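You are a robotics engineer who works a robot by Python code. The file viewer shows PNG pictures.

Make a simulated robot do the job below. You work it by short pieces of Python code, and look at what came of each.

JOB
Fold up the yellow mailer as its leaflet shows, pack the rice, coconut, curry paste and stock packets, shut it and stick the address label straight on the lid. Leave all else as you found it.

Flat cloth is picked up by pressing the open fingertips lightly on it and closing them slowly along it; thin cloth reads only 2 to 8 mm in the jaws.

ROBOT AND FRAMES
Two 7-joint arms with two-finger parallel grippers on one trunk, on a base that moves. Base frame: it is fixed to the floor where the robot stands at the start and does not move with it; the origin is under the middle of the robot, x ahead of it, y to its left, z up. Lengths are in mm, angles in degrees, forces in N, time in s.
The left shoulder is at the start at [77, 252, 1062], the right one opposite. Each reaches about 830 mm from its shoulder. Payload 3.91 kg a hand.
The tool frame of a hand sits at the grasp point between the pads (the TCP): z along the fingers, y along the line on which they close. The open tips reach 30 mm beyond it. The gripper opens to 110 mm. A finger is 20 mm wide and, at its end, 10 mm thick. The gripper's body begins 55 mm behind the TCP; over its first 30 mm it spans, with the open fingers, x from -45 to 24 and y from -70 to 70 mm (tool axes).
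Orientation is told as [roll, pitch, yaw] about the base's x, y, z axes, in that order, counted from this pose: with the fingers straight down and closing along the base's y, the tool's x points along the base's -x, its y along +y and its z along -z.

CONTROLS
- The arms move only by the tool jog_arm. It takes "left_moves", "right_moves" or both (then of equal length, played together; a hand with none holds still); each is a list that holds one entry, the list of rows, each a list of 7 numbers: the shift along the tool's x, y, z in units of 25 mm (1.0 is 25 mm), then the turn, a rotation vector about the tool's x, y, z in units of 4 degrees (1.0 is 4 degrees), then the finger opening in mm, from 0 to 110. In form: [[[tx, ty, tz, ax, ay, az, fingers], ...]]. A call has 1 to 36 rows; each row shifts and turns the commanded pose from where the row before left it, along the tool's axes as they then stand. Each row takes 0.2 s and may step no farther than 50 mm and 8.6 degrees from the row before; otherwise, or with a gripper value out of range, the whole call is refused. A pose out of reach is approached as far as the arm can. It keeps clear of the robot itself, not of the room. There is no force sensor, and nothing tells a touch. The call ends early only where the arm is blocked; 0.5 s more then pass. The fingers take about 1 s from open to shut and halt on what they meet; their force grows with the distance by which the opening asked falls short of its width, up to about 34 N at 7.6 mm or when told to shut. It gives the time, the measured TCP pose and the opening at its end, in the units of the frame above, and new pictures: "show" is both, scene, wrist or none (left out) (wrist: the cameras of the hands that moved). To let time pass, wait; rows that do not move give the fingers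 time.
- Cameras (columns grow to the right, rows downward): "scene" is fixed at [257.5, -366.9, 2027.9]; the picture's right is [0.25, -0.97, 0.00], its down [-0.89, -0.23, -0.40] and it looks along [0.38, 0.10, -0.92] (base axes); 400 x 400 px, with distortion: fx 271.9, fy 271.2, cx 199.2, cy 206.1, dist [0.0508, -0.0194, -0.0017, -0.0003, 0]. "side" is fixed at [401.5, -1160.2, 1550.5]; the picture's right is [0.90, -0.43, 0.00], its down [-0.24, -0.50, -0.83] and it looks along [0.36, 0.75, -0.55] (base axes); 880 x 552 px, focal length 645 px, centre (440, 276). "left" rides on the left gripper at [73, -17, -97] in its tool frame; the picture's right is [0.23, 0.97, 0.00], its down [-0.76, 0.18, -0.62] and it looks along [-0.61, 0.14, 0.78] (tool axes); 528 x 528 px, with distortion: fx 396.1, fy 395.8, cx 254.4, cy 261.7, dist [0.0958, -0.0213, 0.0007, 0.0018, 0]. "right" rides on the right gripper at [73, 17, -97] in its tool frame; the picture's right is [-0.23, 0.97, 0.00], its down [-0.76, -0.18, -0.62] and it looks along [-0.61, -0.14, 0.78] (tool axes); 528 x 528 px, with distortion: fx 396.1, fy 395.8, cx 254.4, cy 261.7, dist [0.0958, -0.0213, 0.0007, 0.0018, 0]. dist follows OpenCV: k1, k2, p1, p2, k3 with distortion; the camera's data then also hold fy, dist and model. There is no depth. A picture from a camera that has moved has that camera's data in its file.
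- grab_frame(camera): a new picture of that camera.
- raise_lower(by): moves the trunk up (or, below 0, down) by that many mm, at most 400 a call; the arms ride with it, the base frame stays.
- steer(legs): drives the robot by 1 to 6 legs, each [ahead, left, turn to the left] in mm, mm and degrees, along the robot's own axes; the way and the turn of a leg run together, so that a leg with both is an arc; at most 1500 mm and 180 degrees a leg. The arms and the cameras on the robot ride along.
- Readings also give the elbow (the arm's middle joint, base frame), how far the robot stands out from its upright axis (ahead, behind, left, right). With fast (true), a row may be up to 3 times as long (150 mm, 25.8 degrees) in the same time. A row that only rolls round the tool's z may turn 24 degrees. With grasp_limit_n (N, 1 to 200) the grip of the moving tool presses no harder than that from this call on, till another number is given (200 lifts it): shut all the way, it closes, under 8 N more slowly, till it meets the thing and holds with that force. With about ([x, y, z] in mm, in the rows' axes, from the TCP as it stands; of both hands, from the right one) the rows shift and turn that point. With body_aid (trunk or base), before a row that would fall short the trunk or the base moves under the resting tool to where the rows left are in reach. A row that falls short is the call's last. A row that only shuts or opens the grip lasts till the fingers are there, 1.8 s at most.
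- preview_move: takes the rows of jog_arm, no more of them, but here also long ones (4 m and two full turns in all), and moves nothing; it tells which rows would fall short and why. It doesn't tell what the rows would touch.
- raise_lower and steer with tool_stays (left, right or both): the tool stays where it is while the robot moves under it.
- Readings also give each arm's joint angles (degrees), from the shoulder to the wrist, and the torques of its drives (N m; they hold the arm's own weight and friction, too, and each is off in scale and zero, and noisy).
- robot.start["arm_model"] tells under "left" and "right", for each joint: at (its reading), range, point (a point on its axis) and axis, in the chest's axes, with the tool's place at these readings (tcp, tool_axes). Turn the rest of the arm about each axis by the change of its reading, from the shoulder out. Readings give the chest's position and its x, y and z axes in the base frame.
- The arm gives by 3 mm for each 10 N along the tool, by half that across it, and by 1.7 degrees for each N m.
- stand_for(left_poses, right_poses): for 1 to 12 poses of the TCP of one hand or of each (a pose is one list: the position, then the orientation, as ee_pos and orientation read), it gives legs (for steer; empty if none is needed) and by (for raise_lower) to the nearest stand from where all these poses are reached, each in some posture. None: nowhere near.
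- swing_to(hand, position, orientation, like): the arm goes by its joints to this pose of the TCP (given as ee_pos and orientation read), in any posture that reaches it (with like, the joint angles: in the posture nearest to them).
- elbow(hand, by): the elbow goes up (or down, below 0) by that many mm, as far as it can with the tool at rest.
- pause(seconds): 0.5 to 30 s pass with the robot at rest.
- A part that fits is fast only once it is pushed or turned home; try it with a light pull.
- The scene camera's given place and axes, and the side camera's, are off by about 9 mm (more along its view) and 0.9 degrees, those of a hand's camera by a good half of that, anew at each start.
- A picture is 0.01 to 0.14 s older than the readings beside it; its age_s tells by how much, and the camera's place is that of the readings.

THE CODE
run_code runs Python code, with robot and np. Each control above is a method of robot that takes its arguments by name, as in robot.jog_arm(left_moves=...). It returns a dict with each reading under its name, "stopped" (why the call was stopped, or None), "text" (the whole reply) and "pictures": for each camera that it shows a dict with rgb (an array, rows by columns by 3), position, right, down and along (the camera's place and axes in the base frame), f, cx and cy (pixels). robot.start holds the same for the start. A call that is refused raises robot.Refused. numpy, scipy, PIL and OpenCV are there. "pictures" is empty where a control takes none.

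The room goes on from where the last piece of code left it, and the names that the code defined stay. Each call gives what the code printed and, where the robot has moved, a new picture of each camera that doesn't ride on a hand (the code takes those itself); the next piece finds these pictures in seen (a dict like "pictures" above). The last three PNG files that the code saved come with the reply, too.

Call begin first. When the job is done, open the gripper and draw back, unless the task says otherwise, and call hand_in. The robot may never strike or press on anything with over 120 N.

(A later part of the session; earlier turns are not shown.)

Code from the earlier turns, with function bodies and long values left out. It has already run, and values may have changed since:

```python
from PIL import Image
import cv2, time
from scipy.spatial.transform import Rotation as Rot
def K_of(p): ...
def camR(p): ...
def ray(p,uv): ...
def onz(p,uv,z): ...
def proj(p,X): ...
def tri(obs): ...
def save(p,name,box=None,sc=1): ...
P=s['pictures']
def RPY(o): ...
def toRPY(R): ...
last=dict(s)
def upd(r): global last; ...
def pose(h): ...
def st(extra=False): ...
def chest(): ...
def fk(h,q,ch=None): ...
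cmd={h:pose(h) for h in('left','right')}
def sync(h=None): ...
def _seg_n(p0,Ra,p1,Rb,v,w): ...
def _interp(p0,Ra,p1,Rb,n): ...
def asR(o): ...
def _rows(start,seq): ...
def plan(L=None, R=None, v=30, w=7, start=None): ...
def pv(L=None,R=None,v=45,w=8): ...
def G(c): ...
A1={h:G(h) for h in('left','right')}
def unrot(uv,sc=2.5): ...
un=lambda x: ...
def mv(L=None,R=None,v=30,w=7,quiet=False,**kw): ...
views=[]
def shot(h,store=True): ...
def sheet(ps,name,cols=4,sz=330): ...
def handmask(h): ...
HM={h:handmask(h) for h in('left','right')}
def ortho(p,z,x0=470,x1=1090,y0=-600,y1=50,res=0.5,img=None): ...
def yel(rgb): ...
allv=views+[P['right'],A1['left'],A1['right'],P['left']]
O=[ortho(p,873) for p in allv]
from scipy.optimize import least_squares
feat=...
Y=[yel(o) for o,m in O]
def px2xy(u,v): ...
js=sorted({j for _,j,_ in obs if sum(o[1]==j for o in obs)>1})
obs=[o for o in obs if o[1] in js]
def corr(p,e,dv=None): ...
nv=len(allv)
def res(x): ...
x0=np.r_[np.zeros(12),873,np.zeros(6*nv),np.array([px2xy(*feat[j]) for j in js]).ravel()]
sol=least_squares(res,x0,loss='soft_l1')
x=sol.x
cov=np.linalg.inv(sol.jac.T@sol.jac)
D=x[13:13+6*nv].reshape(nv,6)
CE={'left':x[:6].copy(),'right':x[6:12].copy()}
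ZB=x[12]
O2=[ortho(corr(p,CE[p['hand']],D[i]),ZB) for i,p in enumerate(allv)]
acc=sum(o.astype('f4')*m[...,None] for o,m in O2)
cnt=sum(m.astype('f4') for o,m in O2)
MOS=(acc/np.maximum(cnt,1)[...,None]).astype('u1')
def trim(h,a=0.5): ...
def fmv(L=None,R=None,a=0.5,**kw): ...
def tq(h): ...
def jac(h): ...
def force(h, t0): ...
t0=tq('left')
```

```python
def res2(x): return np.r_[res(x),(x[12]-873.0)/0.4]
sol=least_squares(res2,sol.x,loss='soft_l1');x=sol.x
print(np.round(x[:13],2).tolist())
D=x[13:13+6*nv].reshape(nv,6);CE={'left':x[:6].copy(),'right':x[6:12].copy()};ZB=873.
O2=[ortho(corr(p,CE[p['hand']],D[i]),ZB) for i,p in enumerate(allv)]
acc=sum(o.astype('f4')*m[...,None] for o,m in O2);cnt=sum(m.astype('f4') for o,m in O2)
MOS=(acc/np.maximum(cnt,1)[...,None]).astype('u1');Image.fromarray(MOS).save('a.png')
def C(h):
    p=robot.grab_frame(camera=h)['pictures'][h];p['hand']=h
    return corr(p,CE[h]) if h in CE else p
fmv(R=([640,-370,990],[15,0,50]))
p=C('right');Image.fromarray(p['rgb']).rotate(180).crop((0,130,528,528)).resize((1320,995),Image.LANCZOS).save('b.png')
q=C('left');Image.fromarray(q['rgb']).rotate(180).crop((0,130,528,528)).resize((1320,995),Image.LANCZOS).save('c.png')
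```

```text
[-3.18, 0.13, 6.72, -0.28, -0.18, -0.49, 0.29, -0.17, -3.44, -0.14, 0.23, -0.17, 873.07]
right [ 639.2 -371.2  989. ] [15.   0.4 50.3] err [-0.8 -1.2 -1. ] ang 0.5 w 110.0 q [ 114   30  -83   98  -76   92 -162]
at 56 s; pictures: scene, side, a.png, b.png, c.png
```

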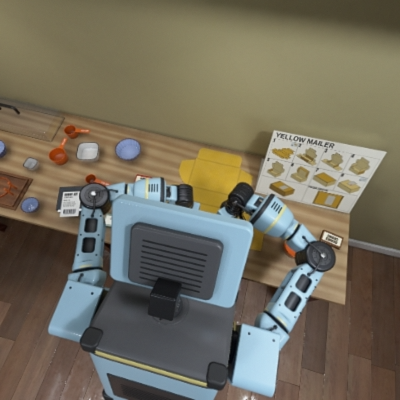

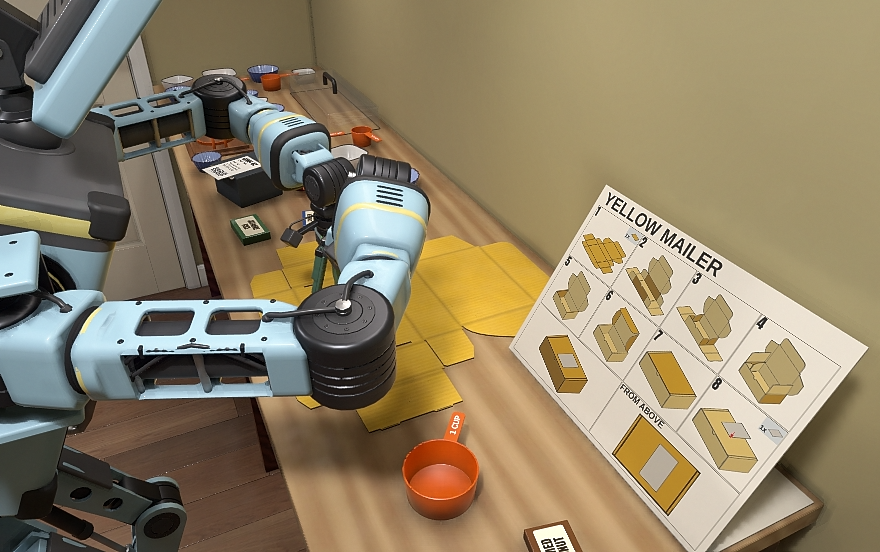

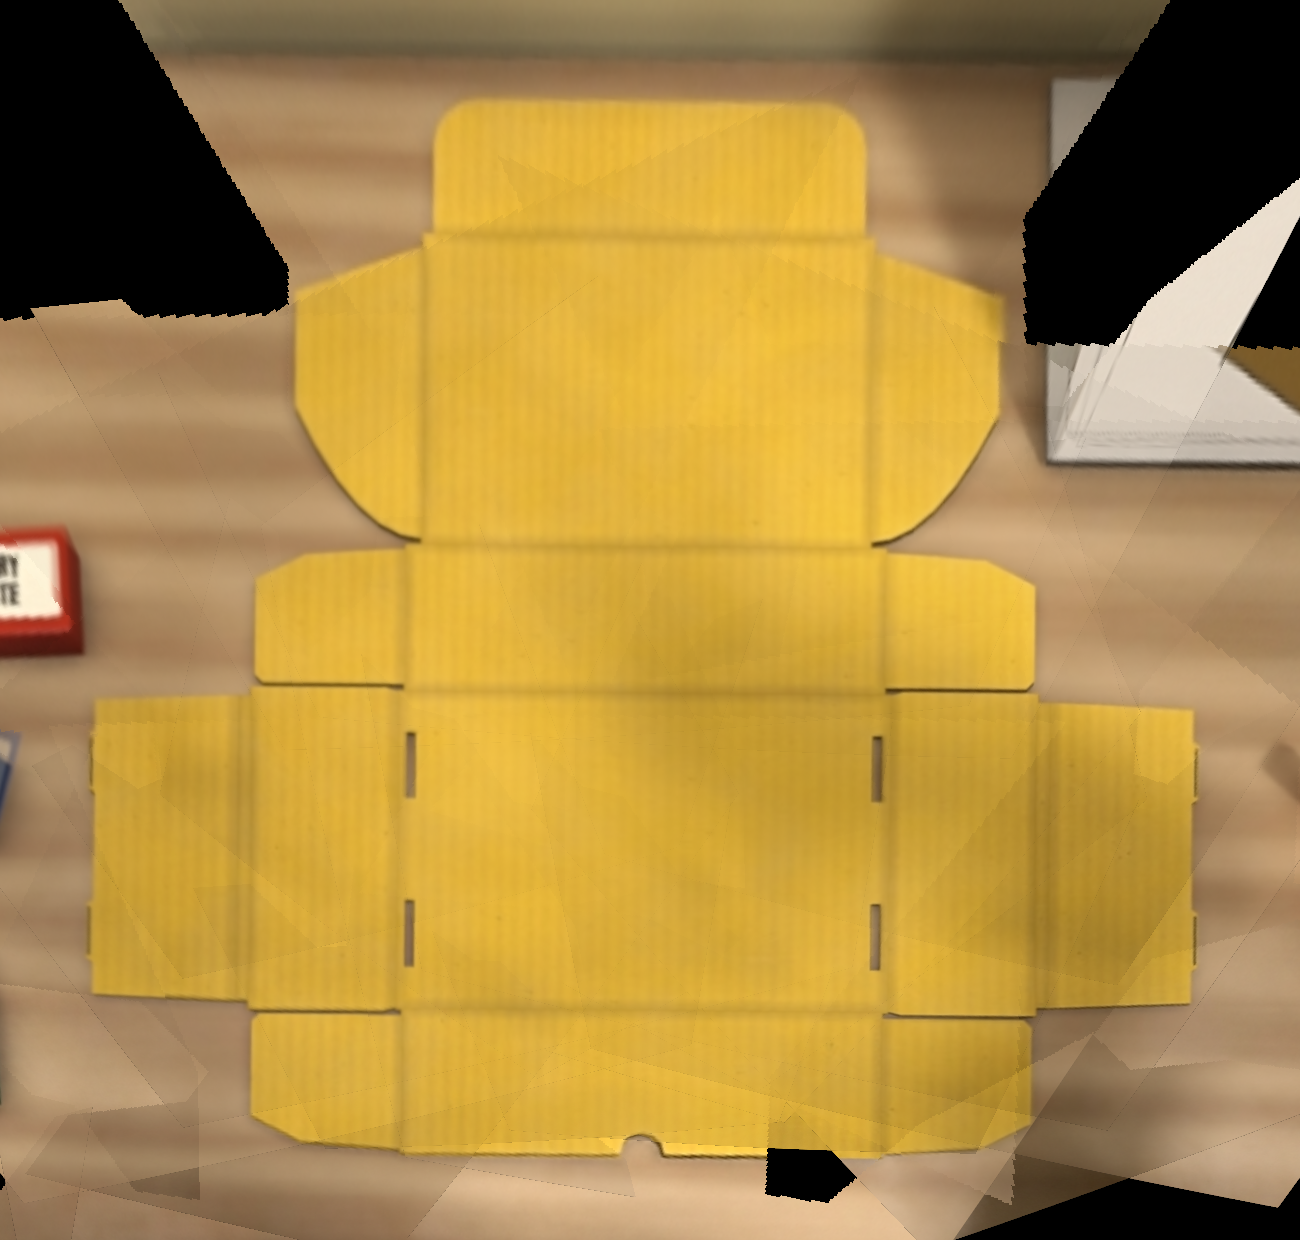

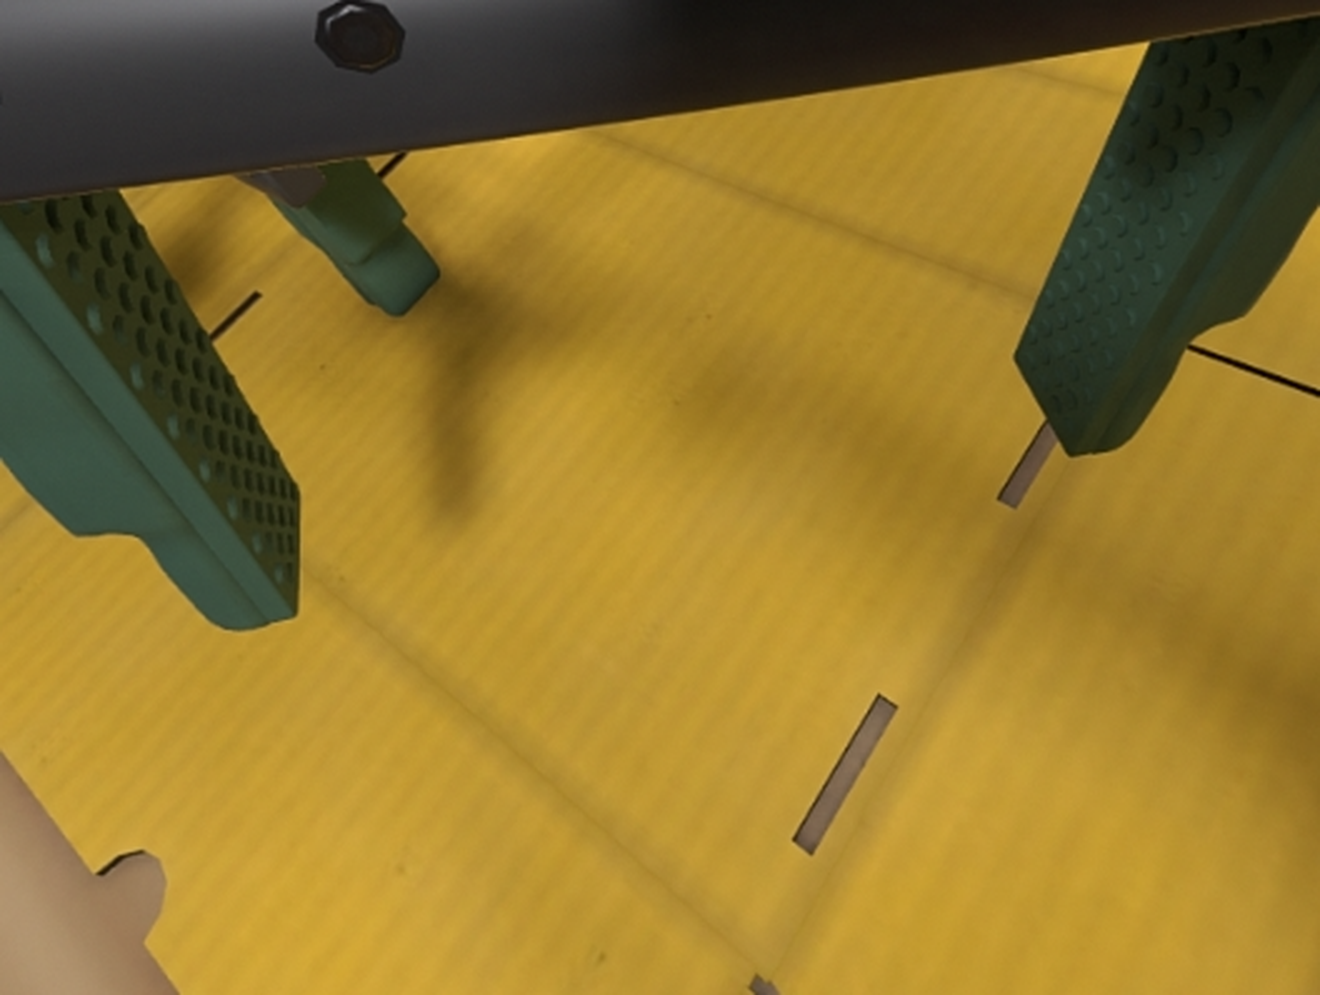

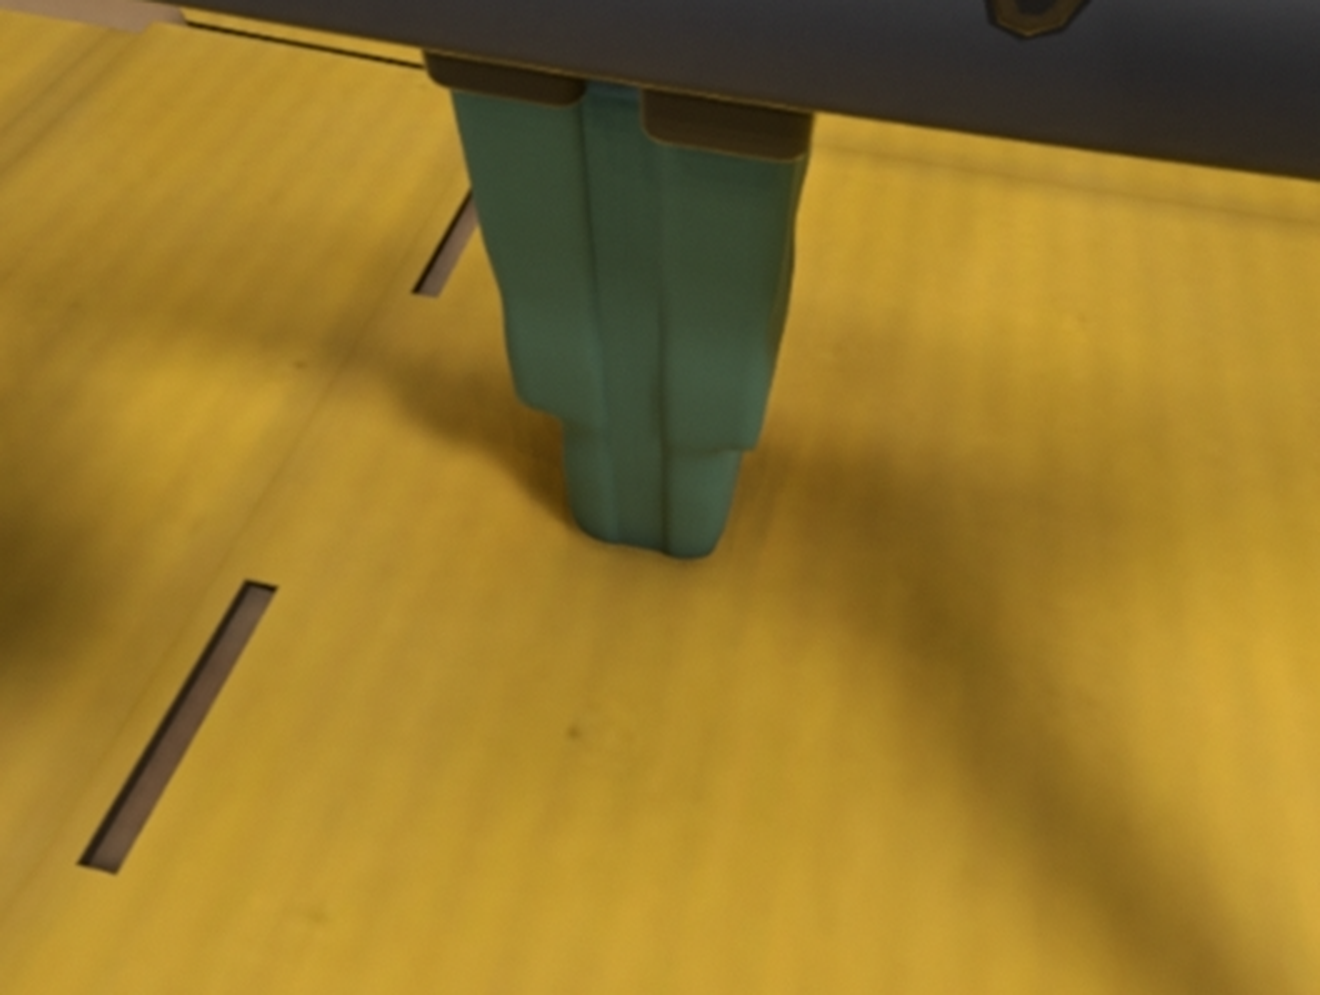

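```python
def view(h,name='a.png',sc=2.0,p=None):
    p=p or C(h)
    if h in('left','right'): Image.fromarray(p['rgb']).rotate(180).crop((0,110,528,528)).resize((int(528*sc),int(418*sc)),Image.LANCZOS).save(name)
    else: save(p,name,sc=sc)
    return p
def vpx(uv,sc=2.0):
    uv=np.array(uv,float).reshape(-1,2);u=(uv+.5)/sc-.5;u[:,1]+=110
    return 527-u
def touch(h,d=(0,0,-1),step=1.0,fmax=4,n=20,verbose=True):
    d=np.array(d,float);d/=np.linalg.norm(d)
    mv(**{h[0].upper():(cmd[h][0]+d*step,)},quiet=True);t0=tq(h)
    for i in range(n):
        r=mv(**{h[0].upper():(cmd[h][0]+d*step,)},quiet=True)
        F=force(h,t0)
        if verbose: print(cmd[h][0],pose(h)[0],F)
        if -F@d>fmax or r.get('bad'): break
    return t0
mv(L=([665,-200,930],))
fmv(R=([560,-430,1000],[0,0,0]))
fmv(L=([720,-272,925],[0,0,0],70),R=([494,-330,960],[0,0,0],70))
fmv(L=([720,-272,910],),R=([494,-272,910],))
tL=touch('left',step=2,fmax=13)
tR=touch('right',step=1,fmax=2.5)
p=view('right')
```

```text
left [ 664.6 -200.7  931.2] [-0.3 -0.1  0.1] err [-0.4 -0.7  1.2] ang 0.2 w 0.0 q [ 121   24 -100   98   93  -81   73]
right [ 561.  -431.4  999.5] [0.3 0.2 0. ] err [ 1.  -1.4 -0.5] ang 0.4 w 110.0 q [121  43 -87 126 -83  93 -97]
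left [ 718.8 -272.   926.9] [-0.1  0.1 -0.2] err [-1.2  0.   1.9] ang 0.2 w 69.5 q [119   8 -99  74  95 -82  65]
right [ 494.  -329.3  959.7] [ 0.   0.2 -0.1] err [ 0.   0.7 -0.3] ang 0.2 w 70.0 q [118  24 -91 129 -88  88 -74]
left [ 720.1 -270.3  909.5] [-0.1 -0.1 -0.2] err [ 0.1  1.7 -0.5] ang 0.2 w 69.5 q [ 117    8 -100   74   94  -81   65]
right [ 493.9 -272.3  909.8] [ 0.   0.2 -0.1] err [-0.1 -0.3 -0.2] ang 0.1 w 70.0 q [113  13 -96 121 -96  86 -72]
[ 720.  -271.1  905.8] [ 719.8 -272.4  906.7] [ 0.3  0.2 -0.1]
[ 720.  -271.1  903.8] [ 719.1 -272.2  904.3] [ 0.3  0.1 -0.4]
[ 720.  -271.1  901.8] [ 720.  -271.8  903.7] [-0.1  0.5  1.1]
[ 720.  -271.1  899.8] [ 720.2 -271.8  903.6] [-2.8  0.9  6.6]
[ 720.  -271.1  897.8] [ 720.2 -271.8  903.5] [-0.8  1.1 10. ]
[ 720.  -271.1  895.8] [ 720.2 -271.8  903.5] [-1.1  1.5 12.1]
[ 720.  -271.1  893.8] [ 720.1 -271.8  903.5] [-1.9  2.4 16.4]
[ 493.9 -272.1  907.9] [ 494.2 -271.3  908.1] [ 0.1 -2.7  2.1]
[ 493.9 -272.1  906.9] [ 494.3 -271.4  908.9] [ 0.8 -0.8 -0.2]
[ 493.9 -272.1  905.9] [ 493.7 -271.6  905.7] [ 1.   0.  -0.1]
[ 493.9 -272.1  904.9] [ 494.2 -272.2  905.7] [ 0.4 -1.4  1. ]
[ 493.9 -272.1  903.9] [ 494.3 -271.4  904. ] [ 0.9 -1.   0.7]
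[ 493.9 -272.1  902.9] [ 494.3 -272.7  904.1] [ 0.8  0.5 -0.1]
[ 493.9 -272.1  901.9] [ 494.2 -271.6  903.1] [ 0.5 -1.9 -0.4]
[ 493.9 -272.1  900.9] [ 494.5 -272.1  902.1] [1.6 1.3 0.7]
[ 493.9 -272.1  899.9] [ 494.  -270.9  899.2] [-0.2 -2.3  0.6]
[ 493.9 -272.1  898.9] [ 494.1 -270.5  898.9] [ 0.1 -2.2  6.9]
at 71 s; pictures: scene, side, a.png
```

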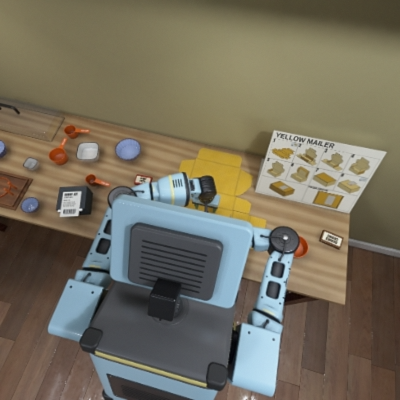

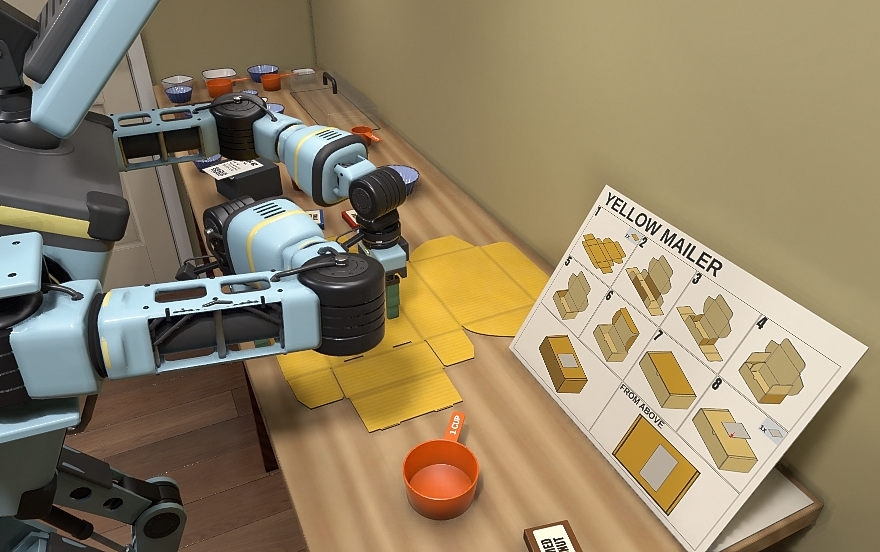

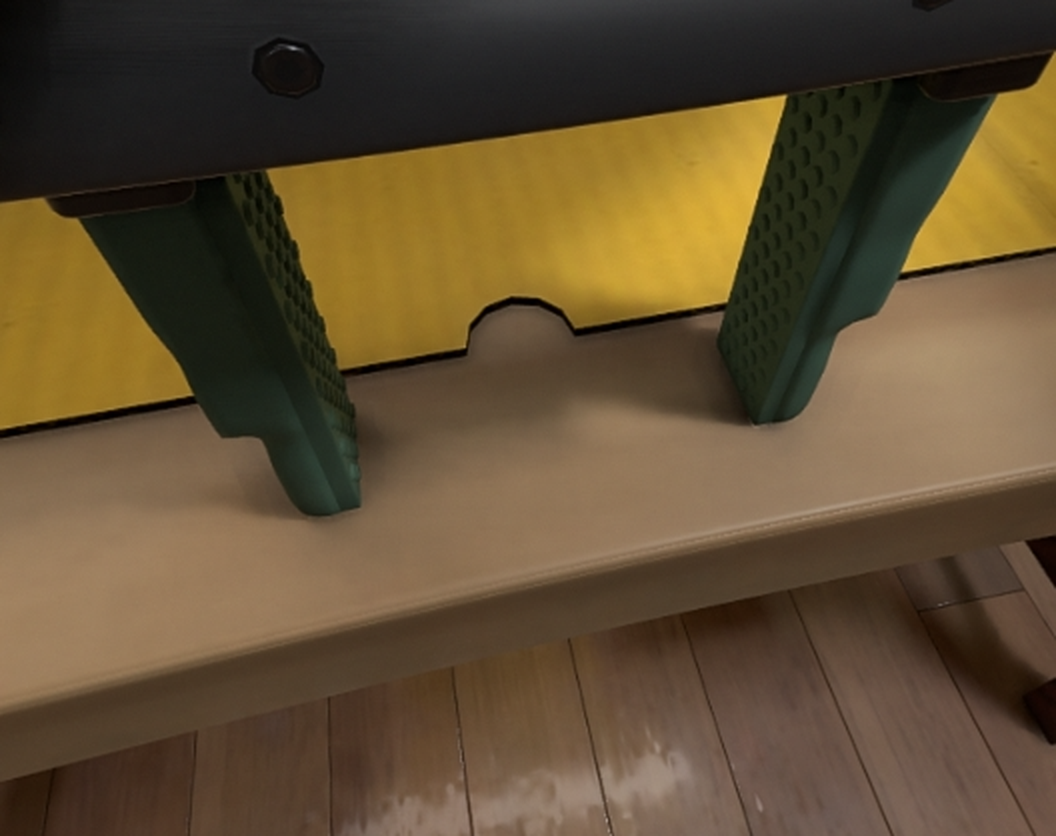

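```python
mv(R=([494,-272,899.4],),quiet=True)
for x_ in (498,500,502,503,504,505):
    mv(R=([x_,-272,899.4],),quiet=True,v=2);print(x_,pose('right')[0],force('right',tR))
view('right','a.png')
arc=[([505+74*(1-np.cos(a)),-272,899.4+74*np.sin(a)],) for a in np.radians(np.arange(2,15,2))]
mv(R=arc);print(force('right',tR))
p=view('right','b.png')
```

```text
498 [ 495.8 -271.1  900. ] [-4.3 -0.4  4.8]
500 [ 500.2 -271.9  900.1] [-1.3 -0.1  1.8]
502 [ 501.9 -271.3  900.2] [-1.5  0.9  1.9]
503 [ 502.  -271.3  900.2] [-4.1  0.8  2.4]
504 [ 502.2 -271.2  900.3] [-5.1 -0.2  1.5]
505 [ 502.3 -271.2  900.3] [-7.1 -1.3  5.1]
right [ 507.1 -271.   917.4] [ 0.2  0.1 -0.1] err [-0.1  1.   0.1] ang 0.2 w 69.9 q [114  13 -95 119 -94  86 -74]
[-0.1  0.1 -1.7]
at 76 s; pictures: scene, side, a.png, b.png
```

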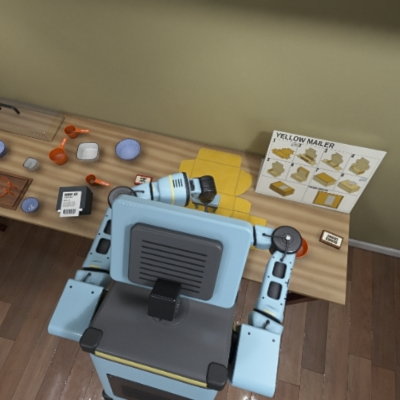

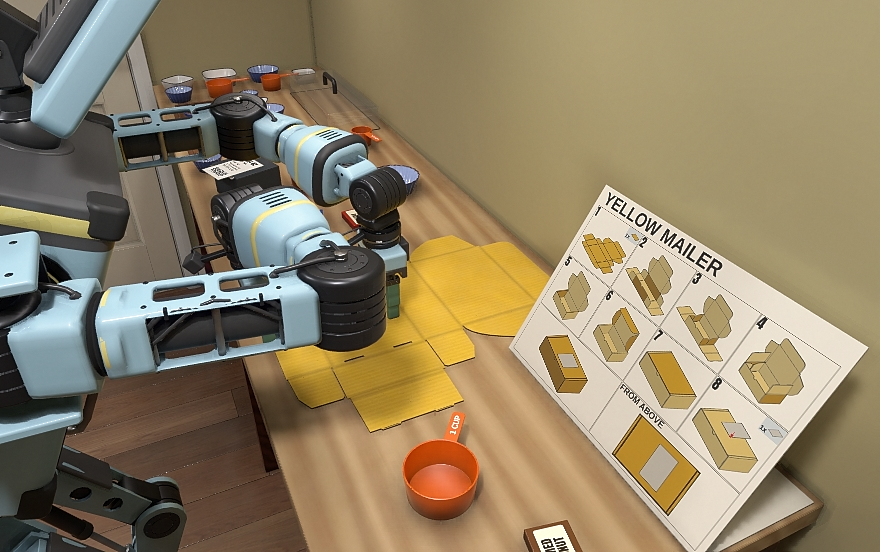

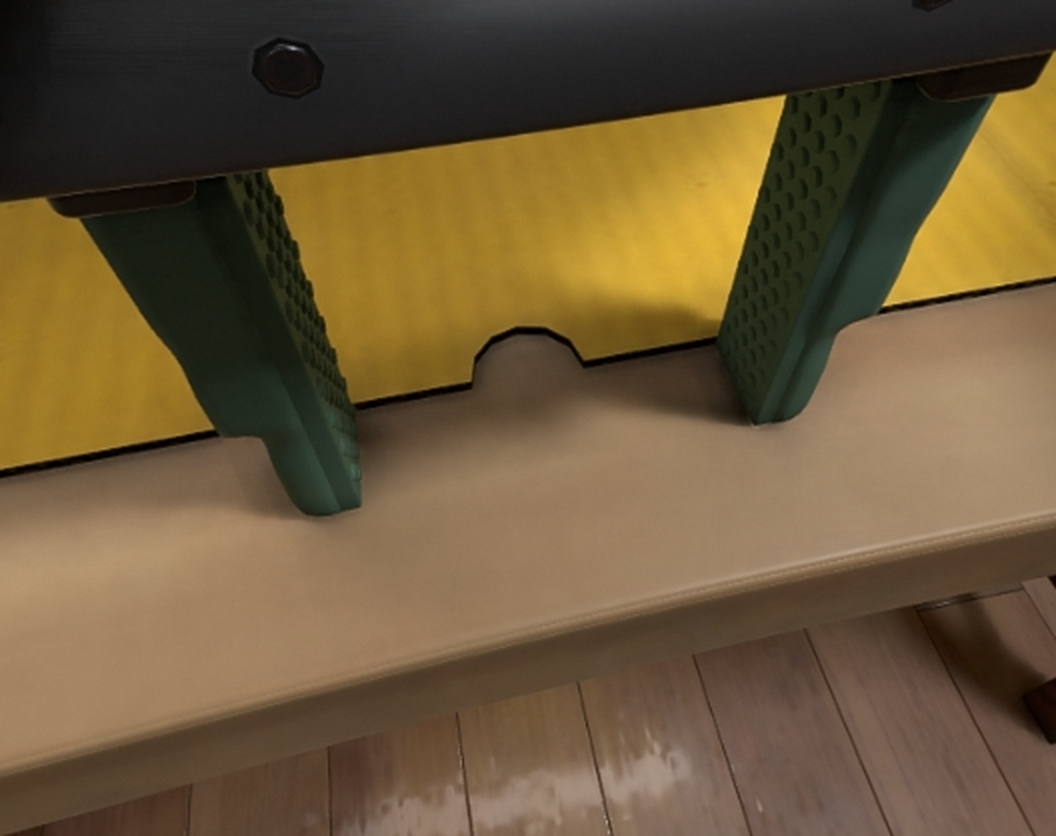

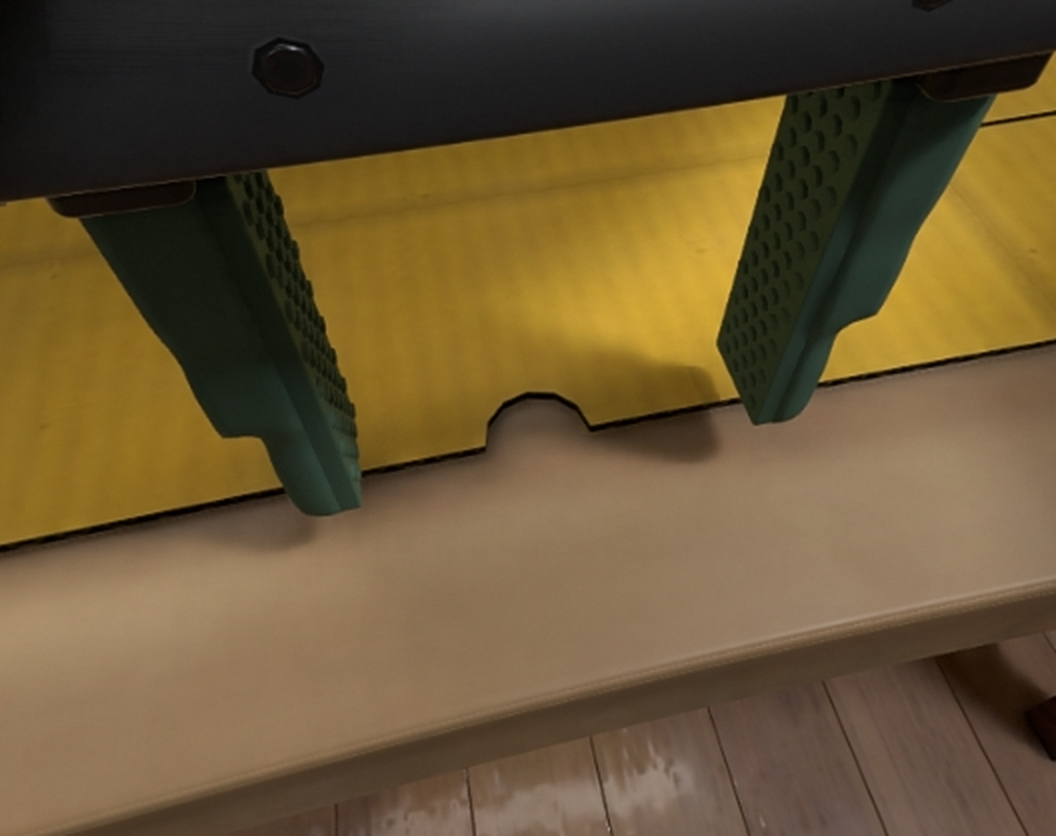

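```python
def at(pt,o,tp=(0,0,30),g=None):
    Rm=asR(o);return (np.array(pt,float)-Rm@np.array(tp,float),Rm,g)
E=(-10,0,30);o=[0,12,-0.4]
fmv(R=at([506,-272,880],o,E));fmv(R=at([506,-272,875],o,E))
tR=touch('right',step=1,fmax=2.5)
def tip(h,tp=(0,0,30),c=False):
    p,Rm=cmd[h] if c else pose(h);return p+Rm@np.array(tp,float)
print(tip('right',E),tip('right',E,True))
z0=tip('right',E,True)[2]+0.4
for x_ in (508,510,512,513,514,515):
    mv(R=at([x_,-272,z0],o,E),quiet=True,v=2);print(x_,tip('right',E),force('right',tR))
for a in np.radians([2,4,6,9,12]):
    mv(R=at([515+74*(1-np.cos(a)),-272,z0+74*np.sin(a)],o,E),quiet=True);print(tip('right',E),force('right',tR))
p=view('right','b.png')
```

```text
right [ 503.  -272.2  911.4] [ 0.2 11.7 -0.1] err [ 0.5 -0.2 -0. ] ang 0.4 w 69.9 q [110  14 -93 113 -85  86 -82]
right [ 502.7 -272.1  906.8] [ 0.  12.  -0.1] err [ 0.2 -0.1  0.4] ang 0.3 w 69.9 q [110  14 -93 112 -86  86 -82]
[ 502.6 -272.   904.6] [ 502.9 -271.9  903.4] [-0.5  0.3 -0.2]
[ 502.6 -272.   903.6] [ 504.1 -271.2  903.1] [-0.2  2.8 -3.4]
[ 502.6 -272.   902.6] [ 504.2 -270.9  902.7] [-0.9 -0.7  0.3]
[ 502.6 -272.   901.6] [ 503.9 -271.8  901.8] [-0.5  3.4 -0.9]
[ 502.6 -272.   900.6] [ 503.8 -271.7  901.7] [1.5 0.2 4.1]
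[ 507.4 -271.8  870.3] [ 506.1 -272.1  869.2]
508 [ 507.4 -271.4  870.3] [-3.4 -0.1  4.6]
510 [ 509.1 -271.4  870.1] [-1.8  1.6  0. ]
512 [ 511.5 -271.6  870.6] [-2.9  2.5 -0.3]
513 [ 511.7 -271.6  870.6] [-4.7  2.9  4.5]
514 [ 511.8 -271.6  870.6] [-6.4  0.9  4.5]
515 [ 512.6 -272.1  869.8] [-8.4 -0.2  4.4]
[ 512.3 -270.6  871.1] [-5.7  2.3 -2.8]
[ 512.1 -271.1  874.2] [-5.2  3.7 -5. ]
[ 513.3 -271.1  875.9] [-6.8  3.1 -3.3]
[ 512.8 -271.   879.5] [-7.7  2.7 -3.6]
[ 514.9 -270.9  882.8] [-8.2  2.3 -4.3]
at 86 s; pictures: scene, side, b.png
```

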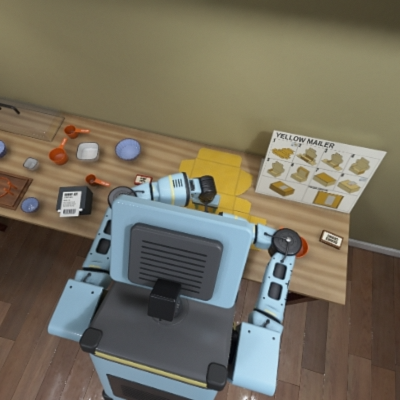

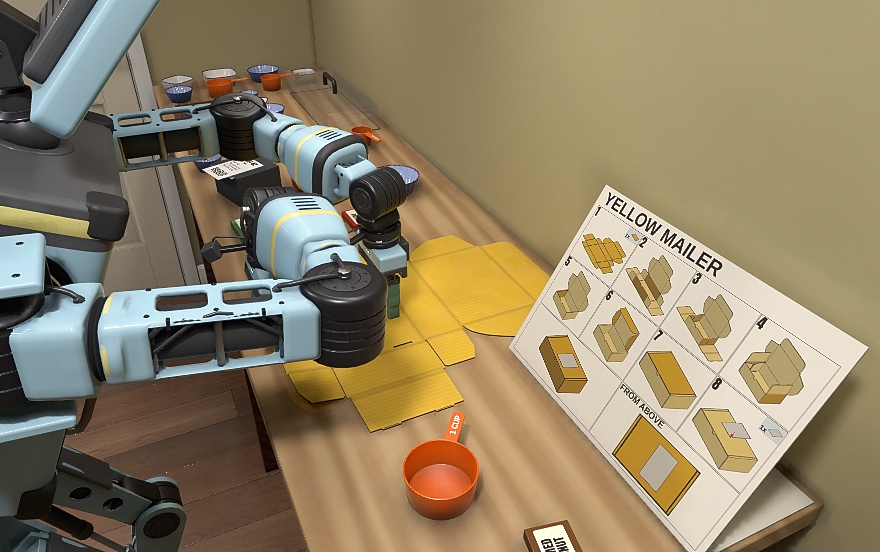

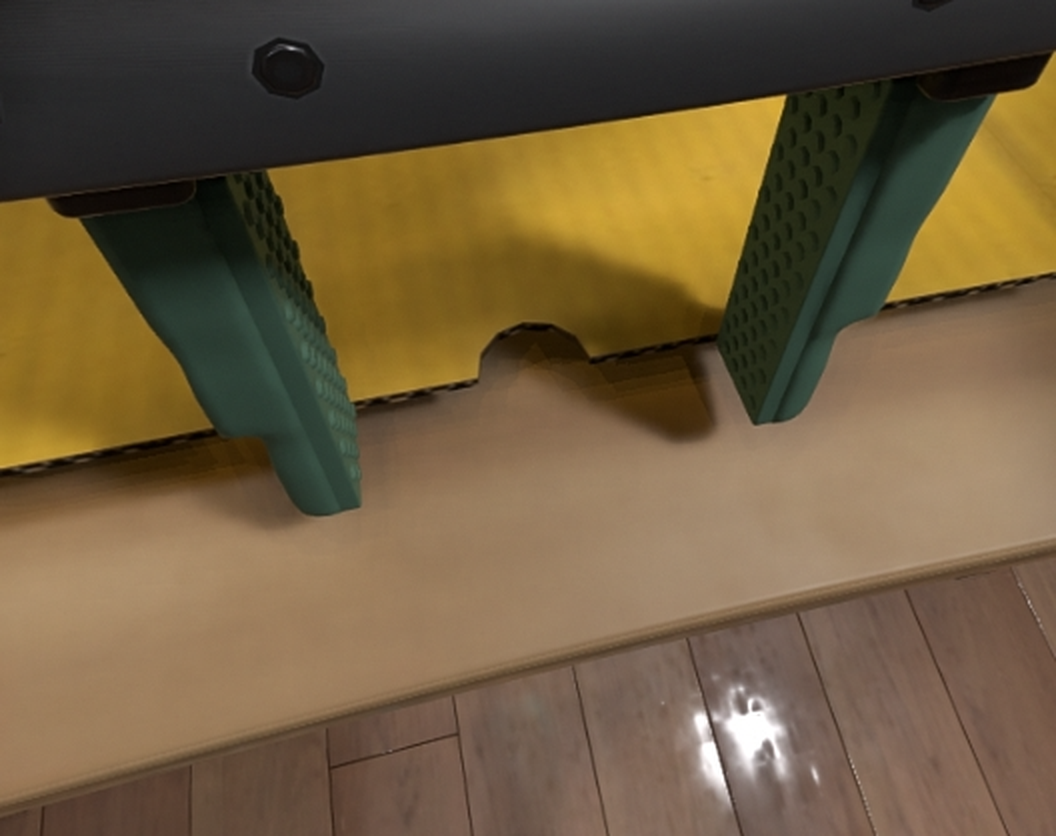

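```python
for a in np.radians([16,20,25,30,35,40]):
    mv(R=at([586-71*np.cos(a),-272,z0+71*np.sin(a)],o,E),quiet=True);print(tip('right',E),force('right',tR))
p=view('right','b.png');p=view('left','a.png')
```

```text
[ 519.2 -271.9  888.1] [-0.   2.2 -2.8]
[ 518.9 -271.1  892.7] [-1.1  0.7 -0.6]
[ 521.8 -271.2  898.8] [-1.4  1.3 -2.8]
[ 523.8 -272.9  905.1] [-2.   2.3 -0.8]
[ 527.6 -271.8  910.1] [-1.3  0.9 -3.3]
[ 531.6 -271.9  914.7] [-1.9  1.3 -1.3]
at 90 s; pictures: scene, side, b.png, a.png
```

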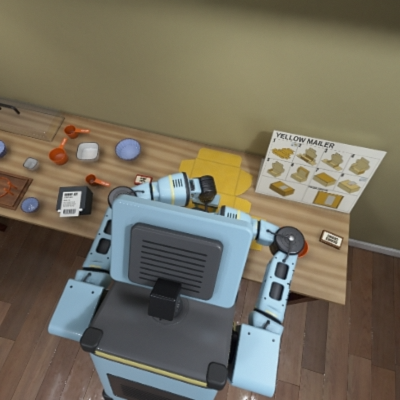

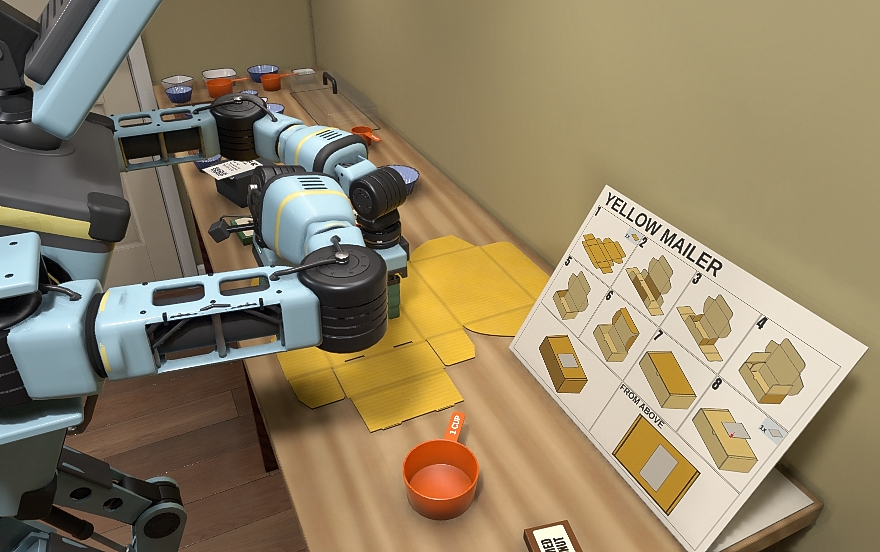

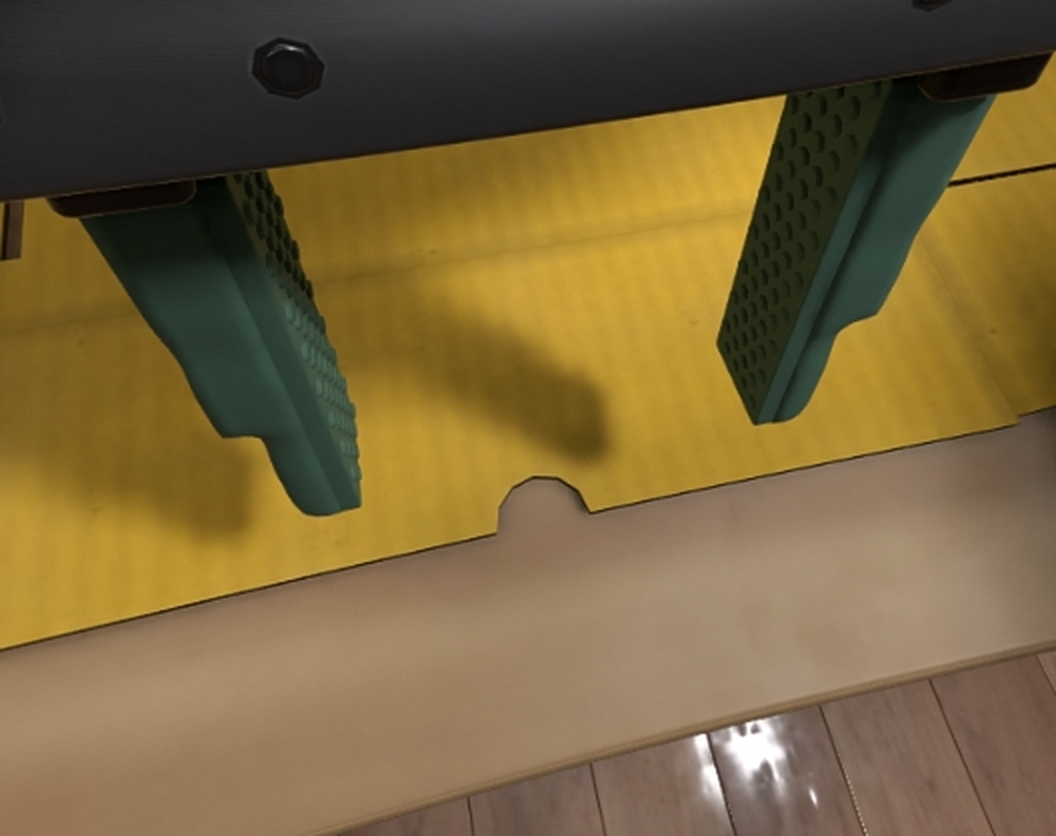

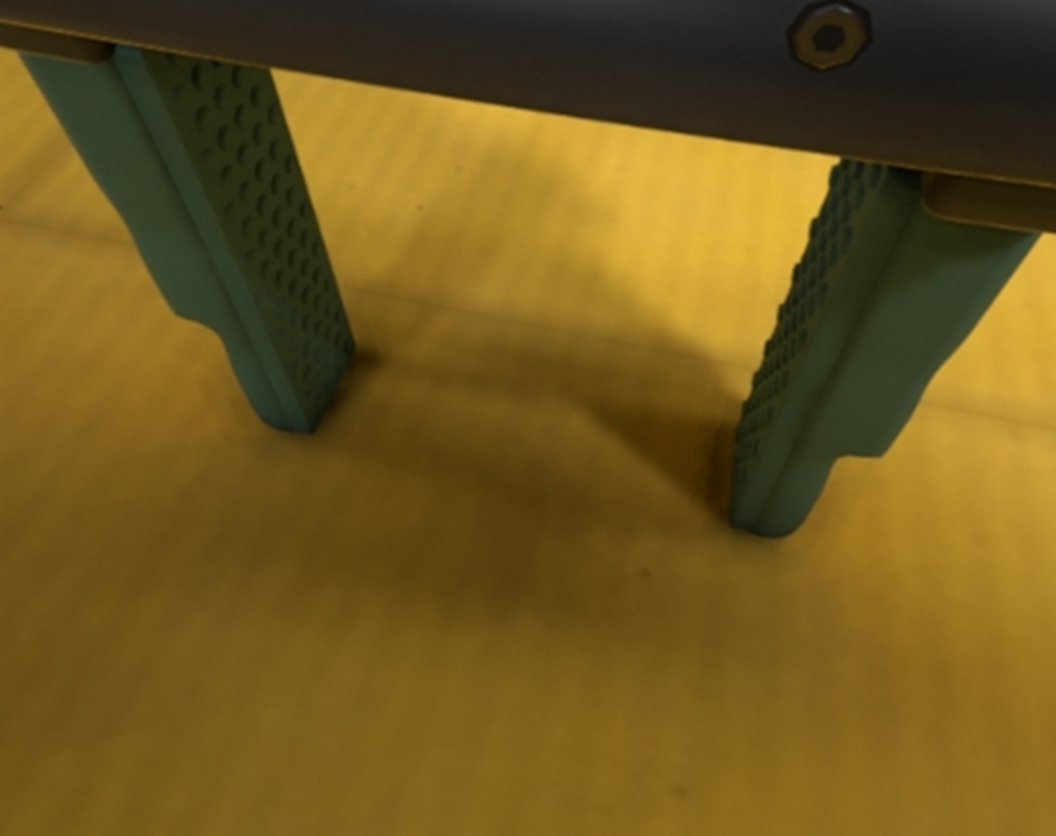

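```python
fmv(R=([500,-440,1000],[0,0,0]))
c=cmd['left'][0].copy()
mv(L=(c+[0,0,3],));print(force('left',tL))
mv(L=(c+[-66,0,3],),v=8);print(force('left',tL))
fmv(R=([460,-400,980],[0,0,20]))
p=view('right','a.png')
def showortho(p,z=873,name='a.png',res=0.5,**kw):
    o,m=ortho(p,z,res=res,**kw);o=o.copy()
    x0,x1,y0,y1=kw['x0'],kw['x1'],kw['y0'],kw['y1']
    for X in range(int(np.ceil(x0/50)*50),int(x1),50):
        v=int((x1-X)/res);cv2.line(o,(0,v),(12,v),(0,255,255),1);cv2.putText(o,str(X),(14,v+4),0,.45,(0,255,255),1)
        for Yy in range(int(np.ceil(y0/50)*50),int(y1),50): cv2.drawMarker(o,(int((y1-Yy)/res),v),(0,255,255),cv2.MARKER_CROSS,7,1)
    for Yy in range(int(np.ceil(y0/50)*50),int(y1),50):
        u=int((y1-Yy)/res);cv2.putText(o,str(Yy),(u-18,14),0,.45,(0,255,255),1)
    Image.fromarray(o).save(name)
showortho(p,872,'b.png',x0=400,x1=750,y0=-560,y1=-100)
```

```text
right [ 501.6 -439.7  999.4] [ 0.2  0.  -0.1] err [ 1.6  0.3 -0.6] ang 0.2 w 70.0 q [120  46 -85 138 -82  93 -88]
left [ 721.2 -271.4  902.8] [-0.1 -0.2  0.1] err [ 1.2 -0.2  6. ] ang 0.3 w 69.4 q [ 116    8 -100   73   93  -81   65]
[2.  0.1 9.3]
left [ 656.9 -271.8  903. ] [-0.1 -0.5 -0.1] err [ 2.9 -0.7  6.2] ang 0.5 w 69.4 q [ 119   12 -102   91   92  -79   78]
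[ 5.7  0.1 13.1]
right [ 460.5 -399.3  980.5] [-0.2  0.  19.9] err [0.5 0.7 0.5] ang 0.2 w 70.0 q [120  36 -86 143 -84  91 -94]
at 95 s; pictures: scene, side, a.png, b.png
```

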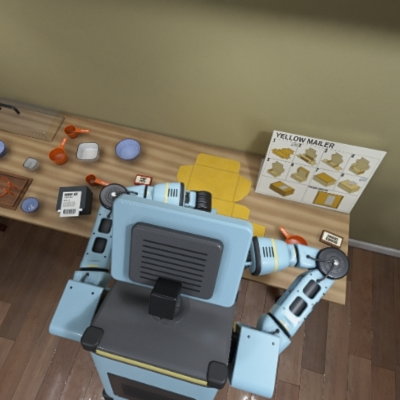

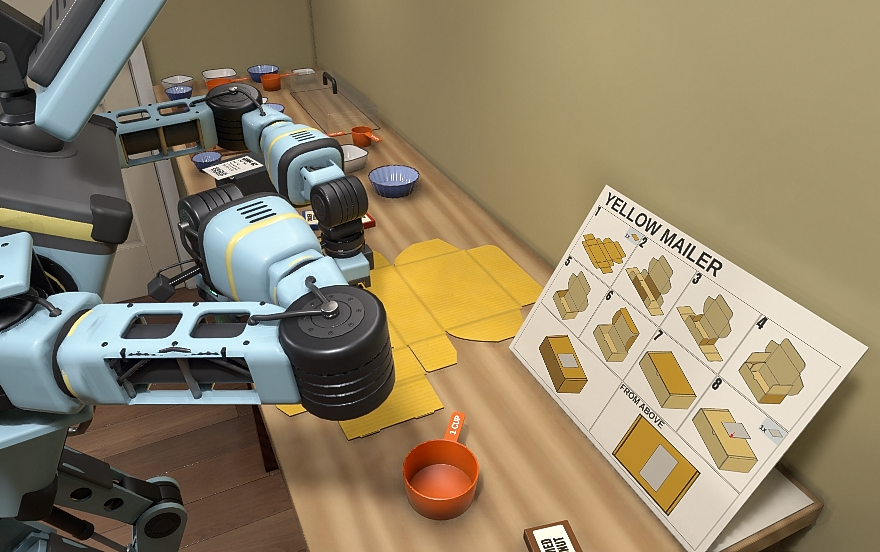

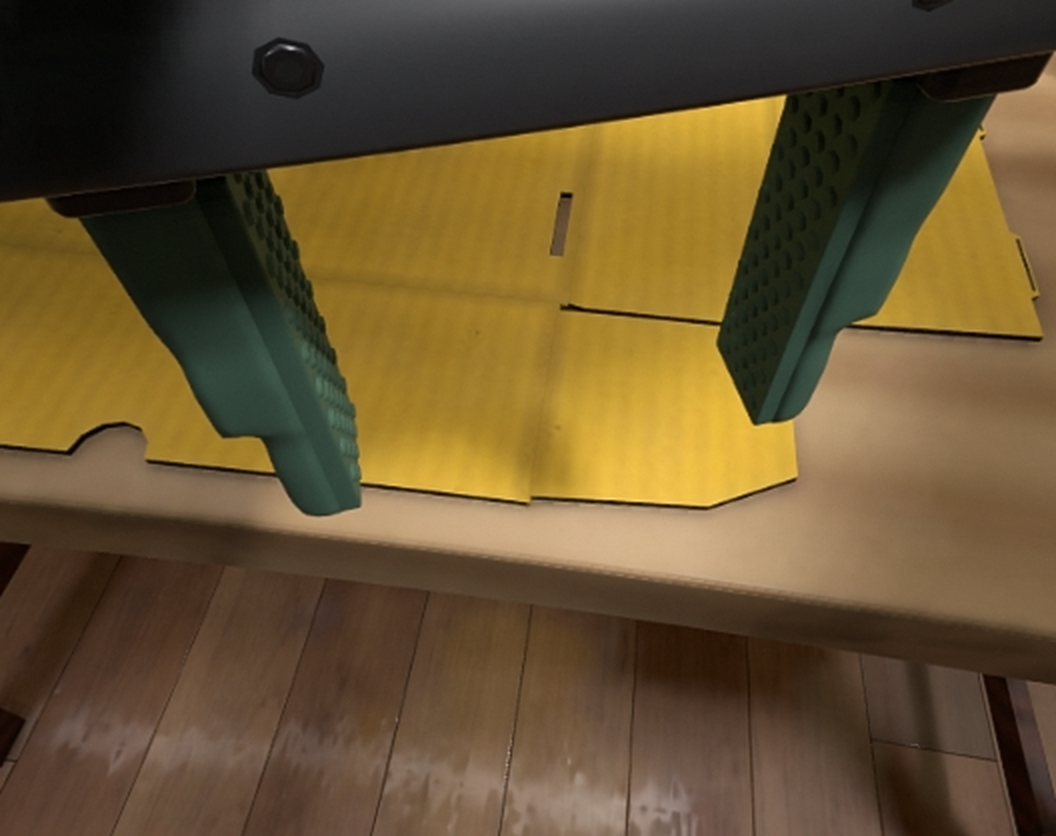

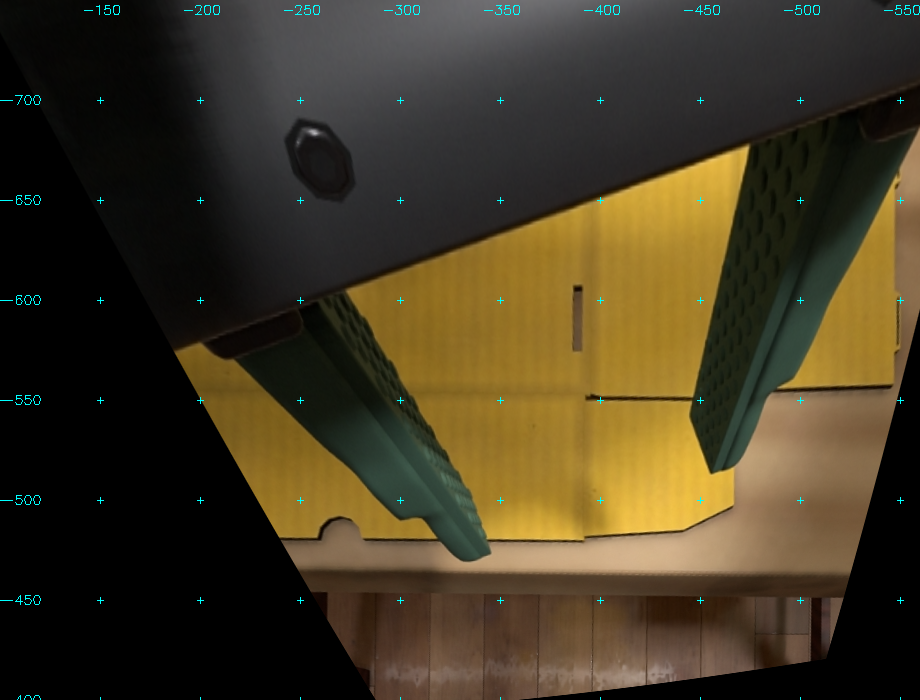

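```python
mv(L=([656,-271.5,912],));trim('left')
fmv(L=([692,-271.5,912],));mv(L=([692,-271.5,908],));tL=tq('left')
mv(L=([692,-271.5,892],),v=4);print(force('left',tL))
mv(L=([660,-271.5,892],),v=8);print(force('left',tL))
p=C('right');showortho(p,872,'b.png',x0=400,x1=750,y0=-560,y1=-100)
```

```text
left [ 655.9 -273.7  912. ] [-0.1 -0.1  0. ] err [-0.1 -2.2  0. ] ang 0.2 w 69.5 q [ 119   12 -101   91   93  -80   78]
left [ 692.8 -272.1  911.7] [-0.1  0.   0. ] err [ 0.8 -0.6 -0.3] ang 0.1 w 69.5 q [ 118   10 -100   82   94  -81   71]
left [ 693.  -272.8  908.6] [-0.1 -0.1  0. ] err [ 1.  -1.3  0.6] ang 0.1 w 69.5 q [ 118   10 -100   82   93  -81   71]
left [ 693.1 -271.3  903.2] [ 0.  -0.3  0. ] err [ 1.1  0.2 11.2] ang 0.3 w 69.5 q [ 118   10 -101   81   93  -80   71]
[-2.5  3.  21.3]
left [ 664.2 -271.7  902.3] [-0.1 -0.9 -0.1] err [ 4.2 -0.2 10.3] ang 0.9 w 69.4 q [ 118   12 -101   89   91  -79   77]
[ 8.6 -0.5 20.2]
at 99 s; pictures: scene, side, b.png
```

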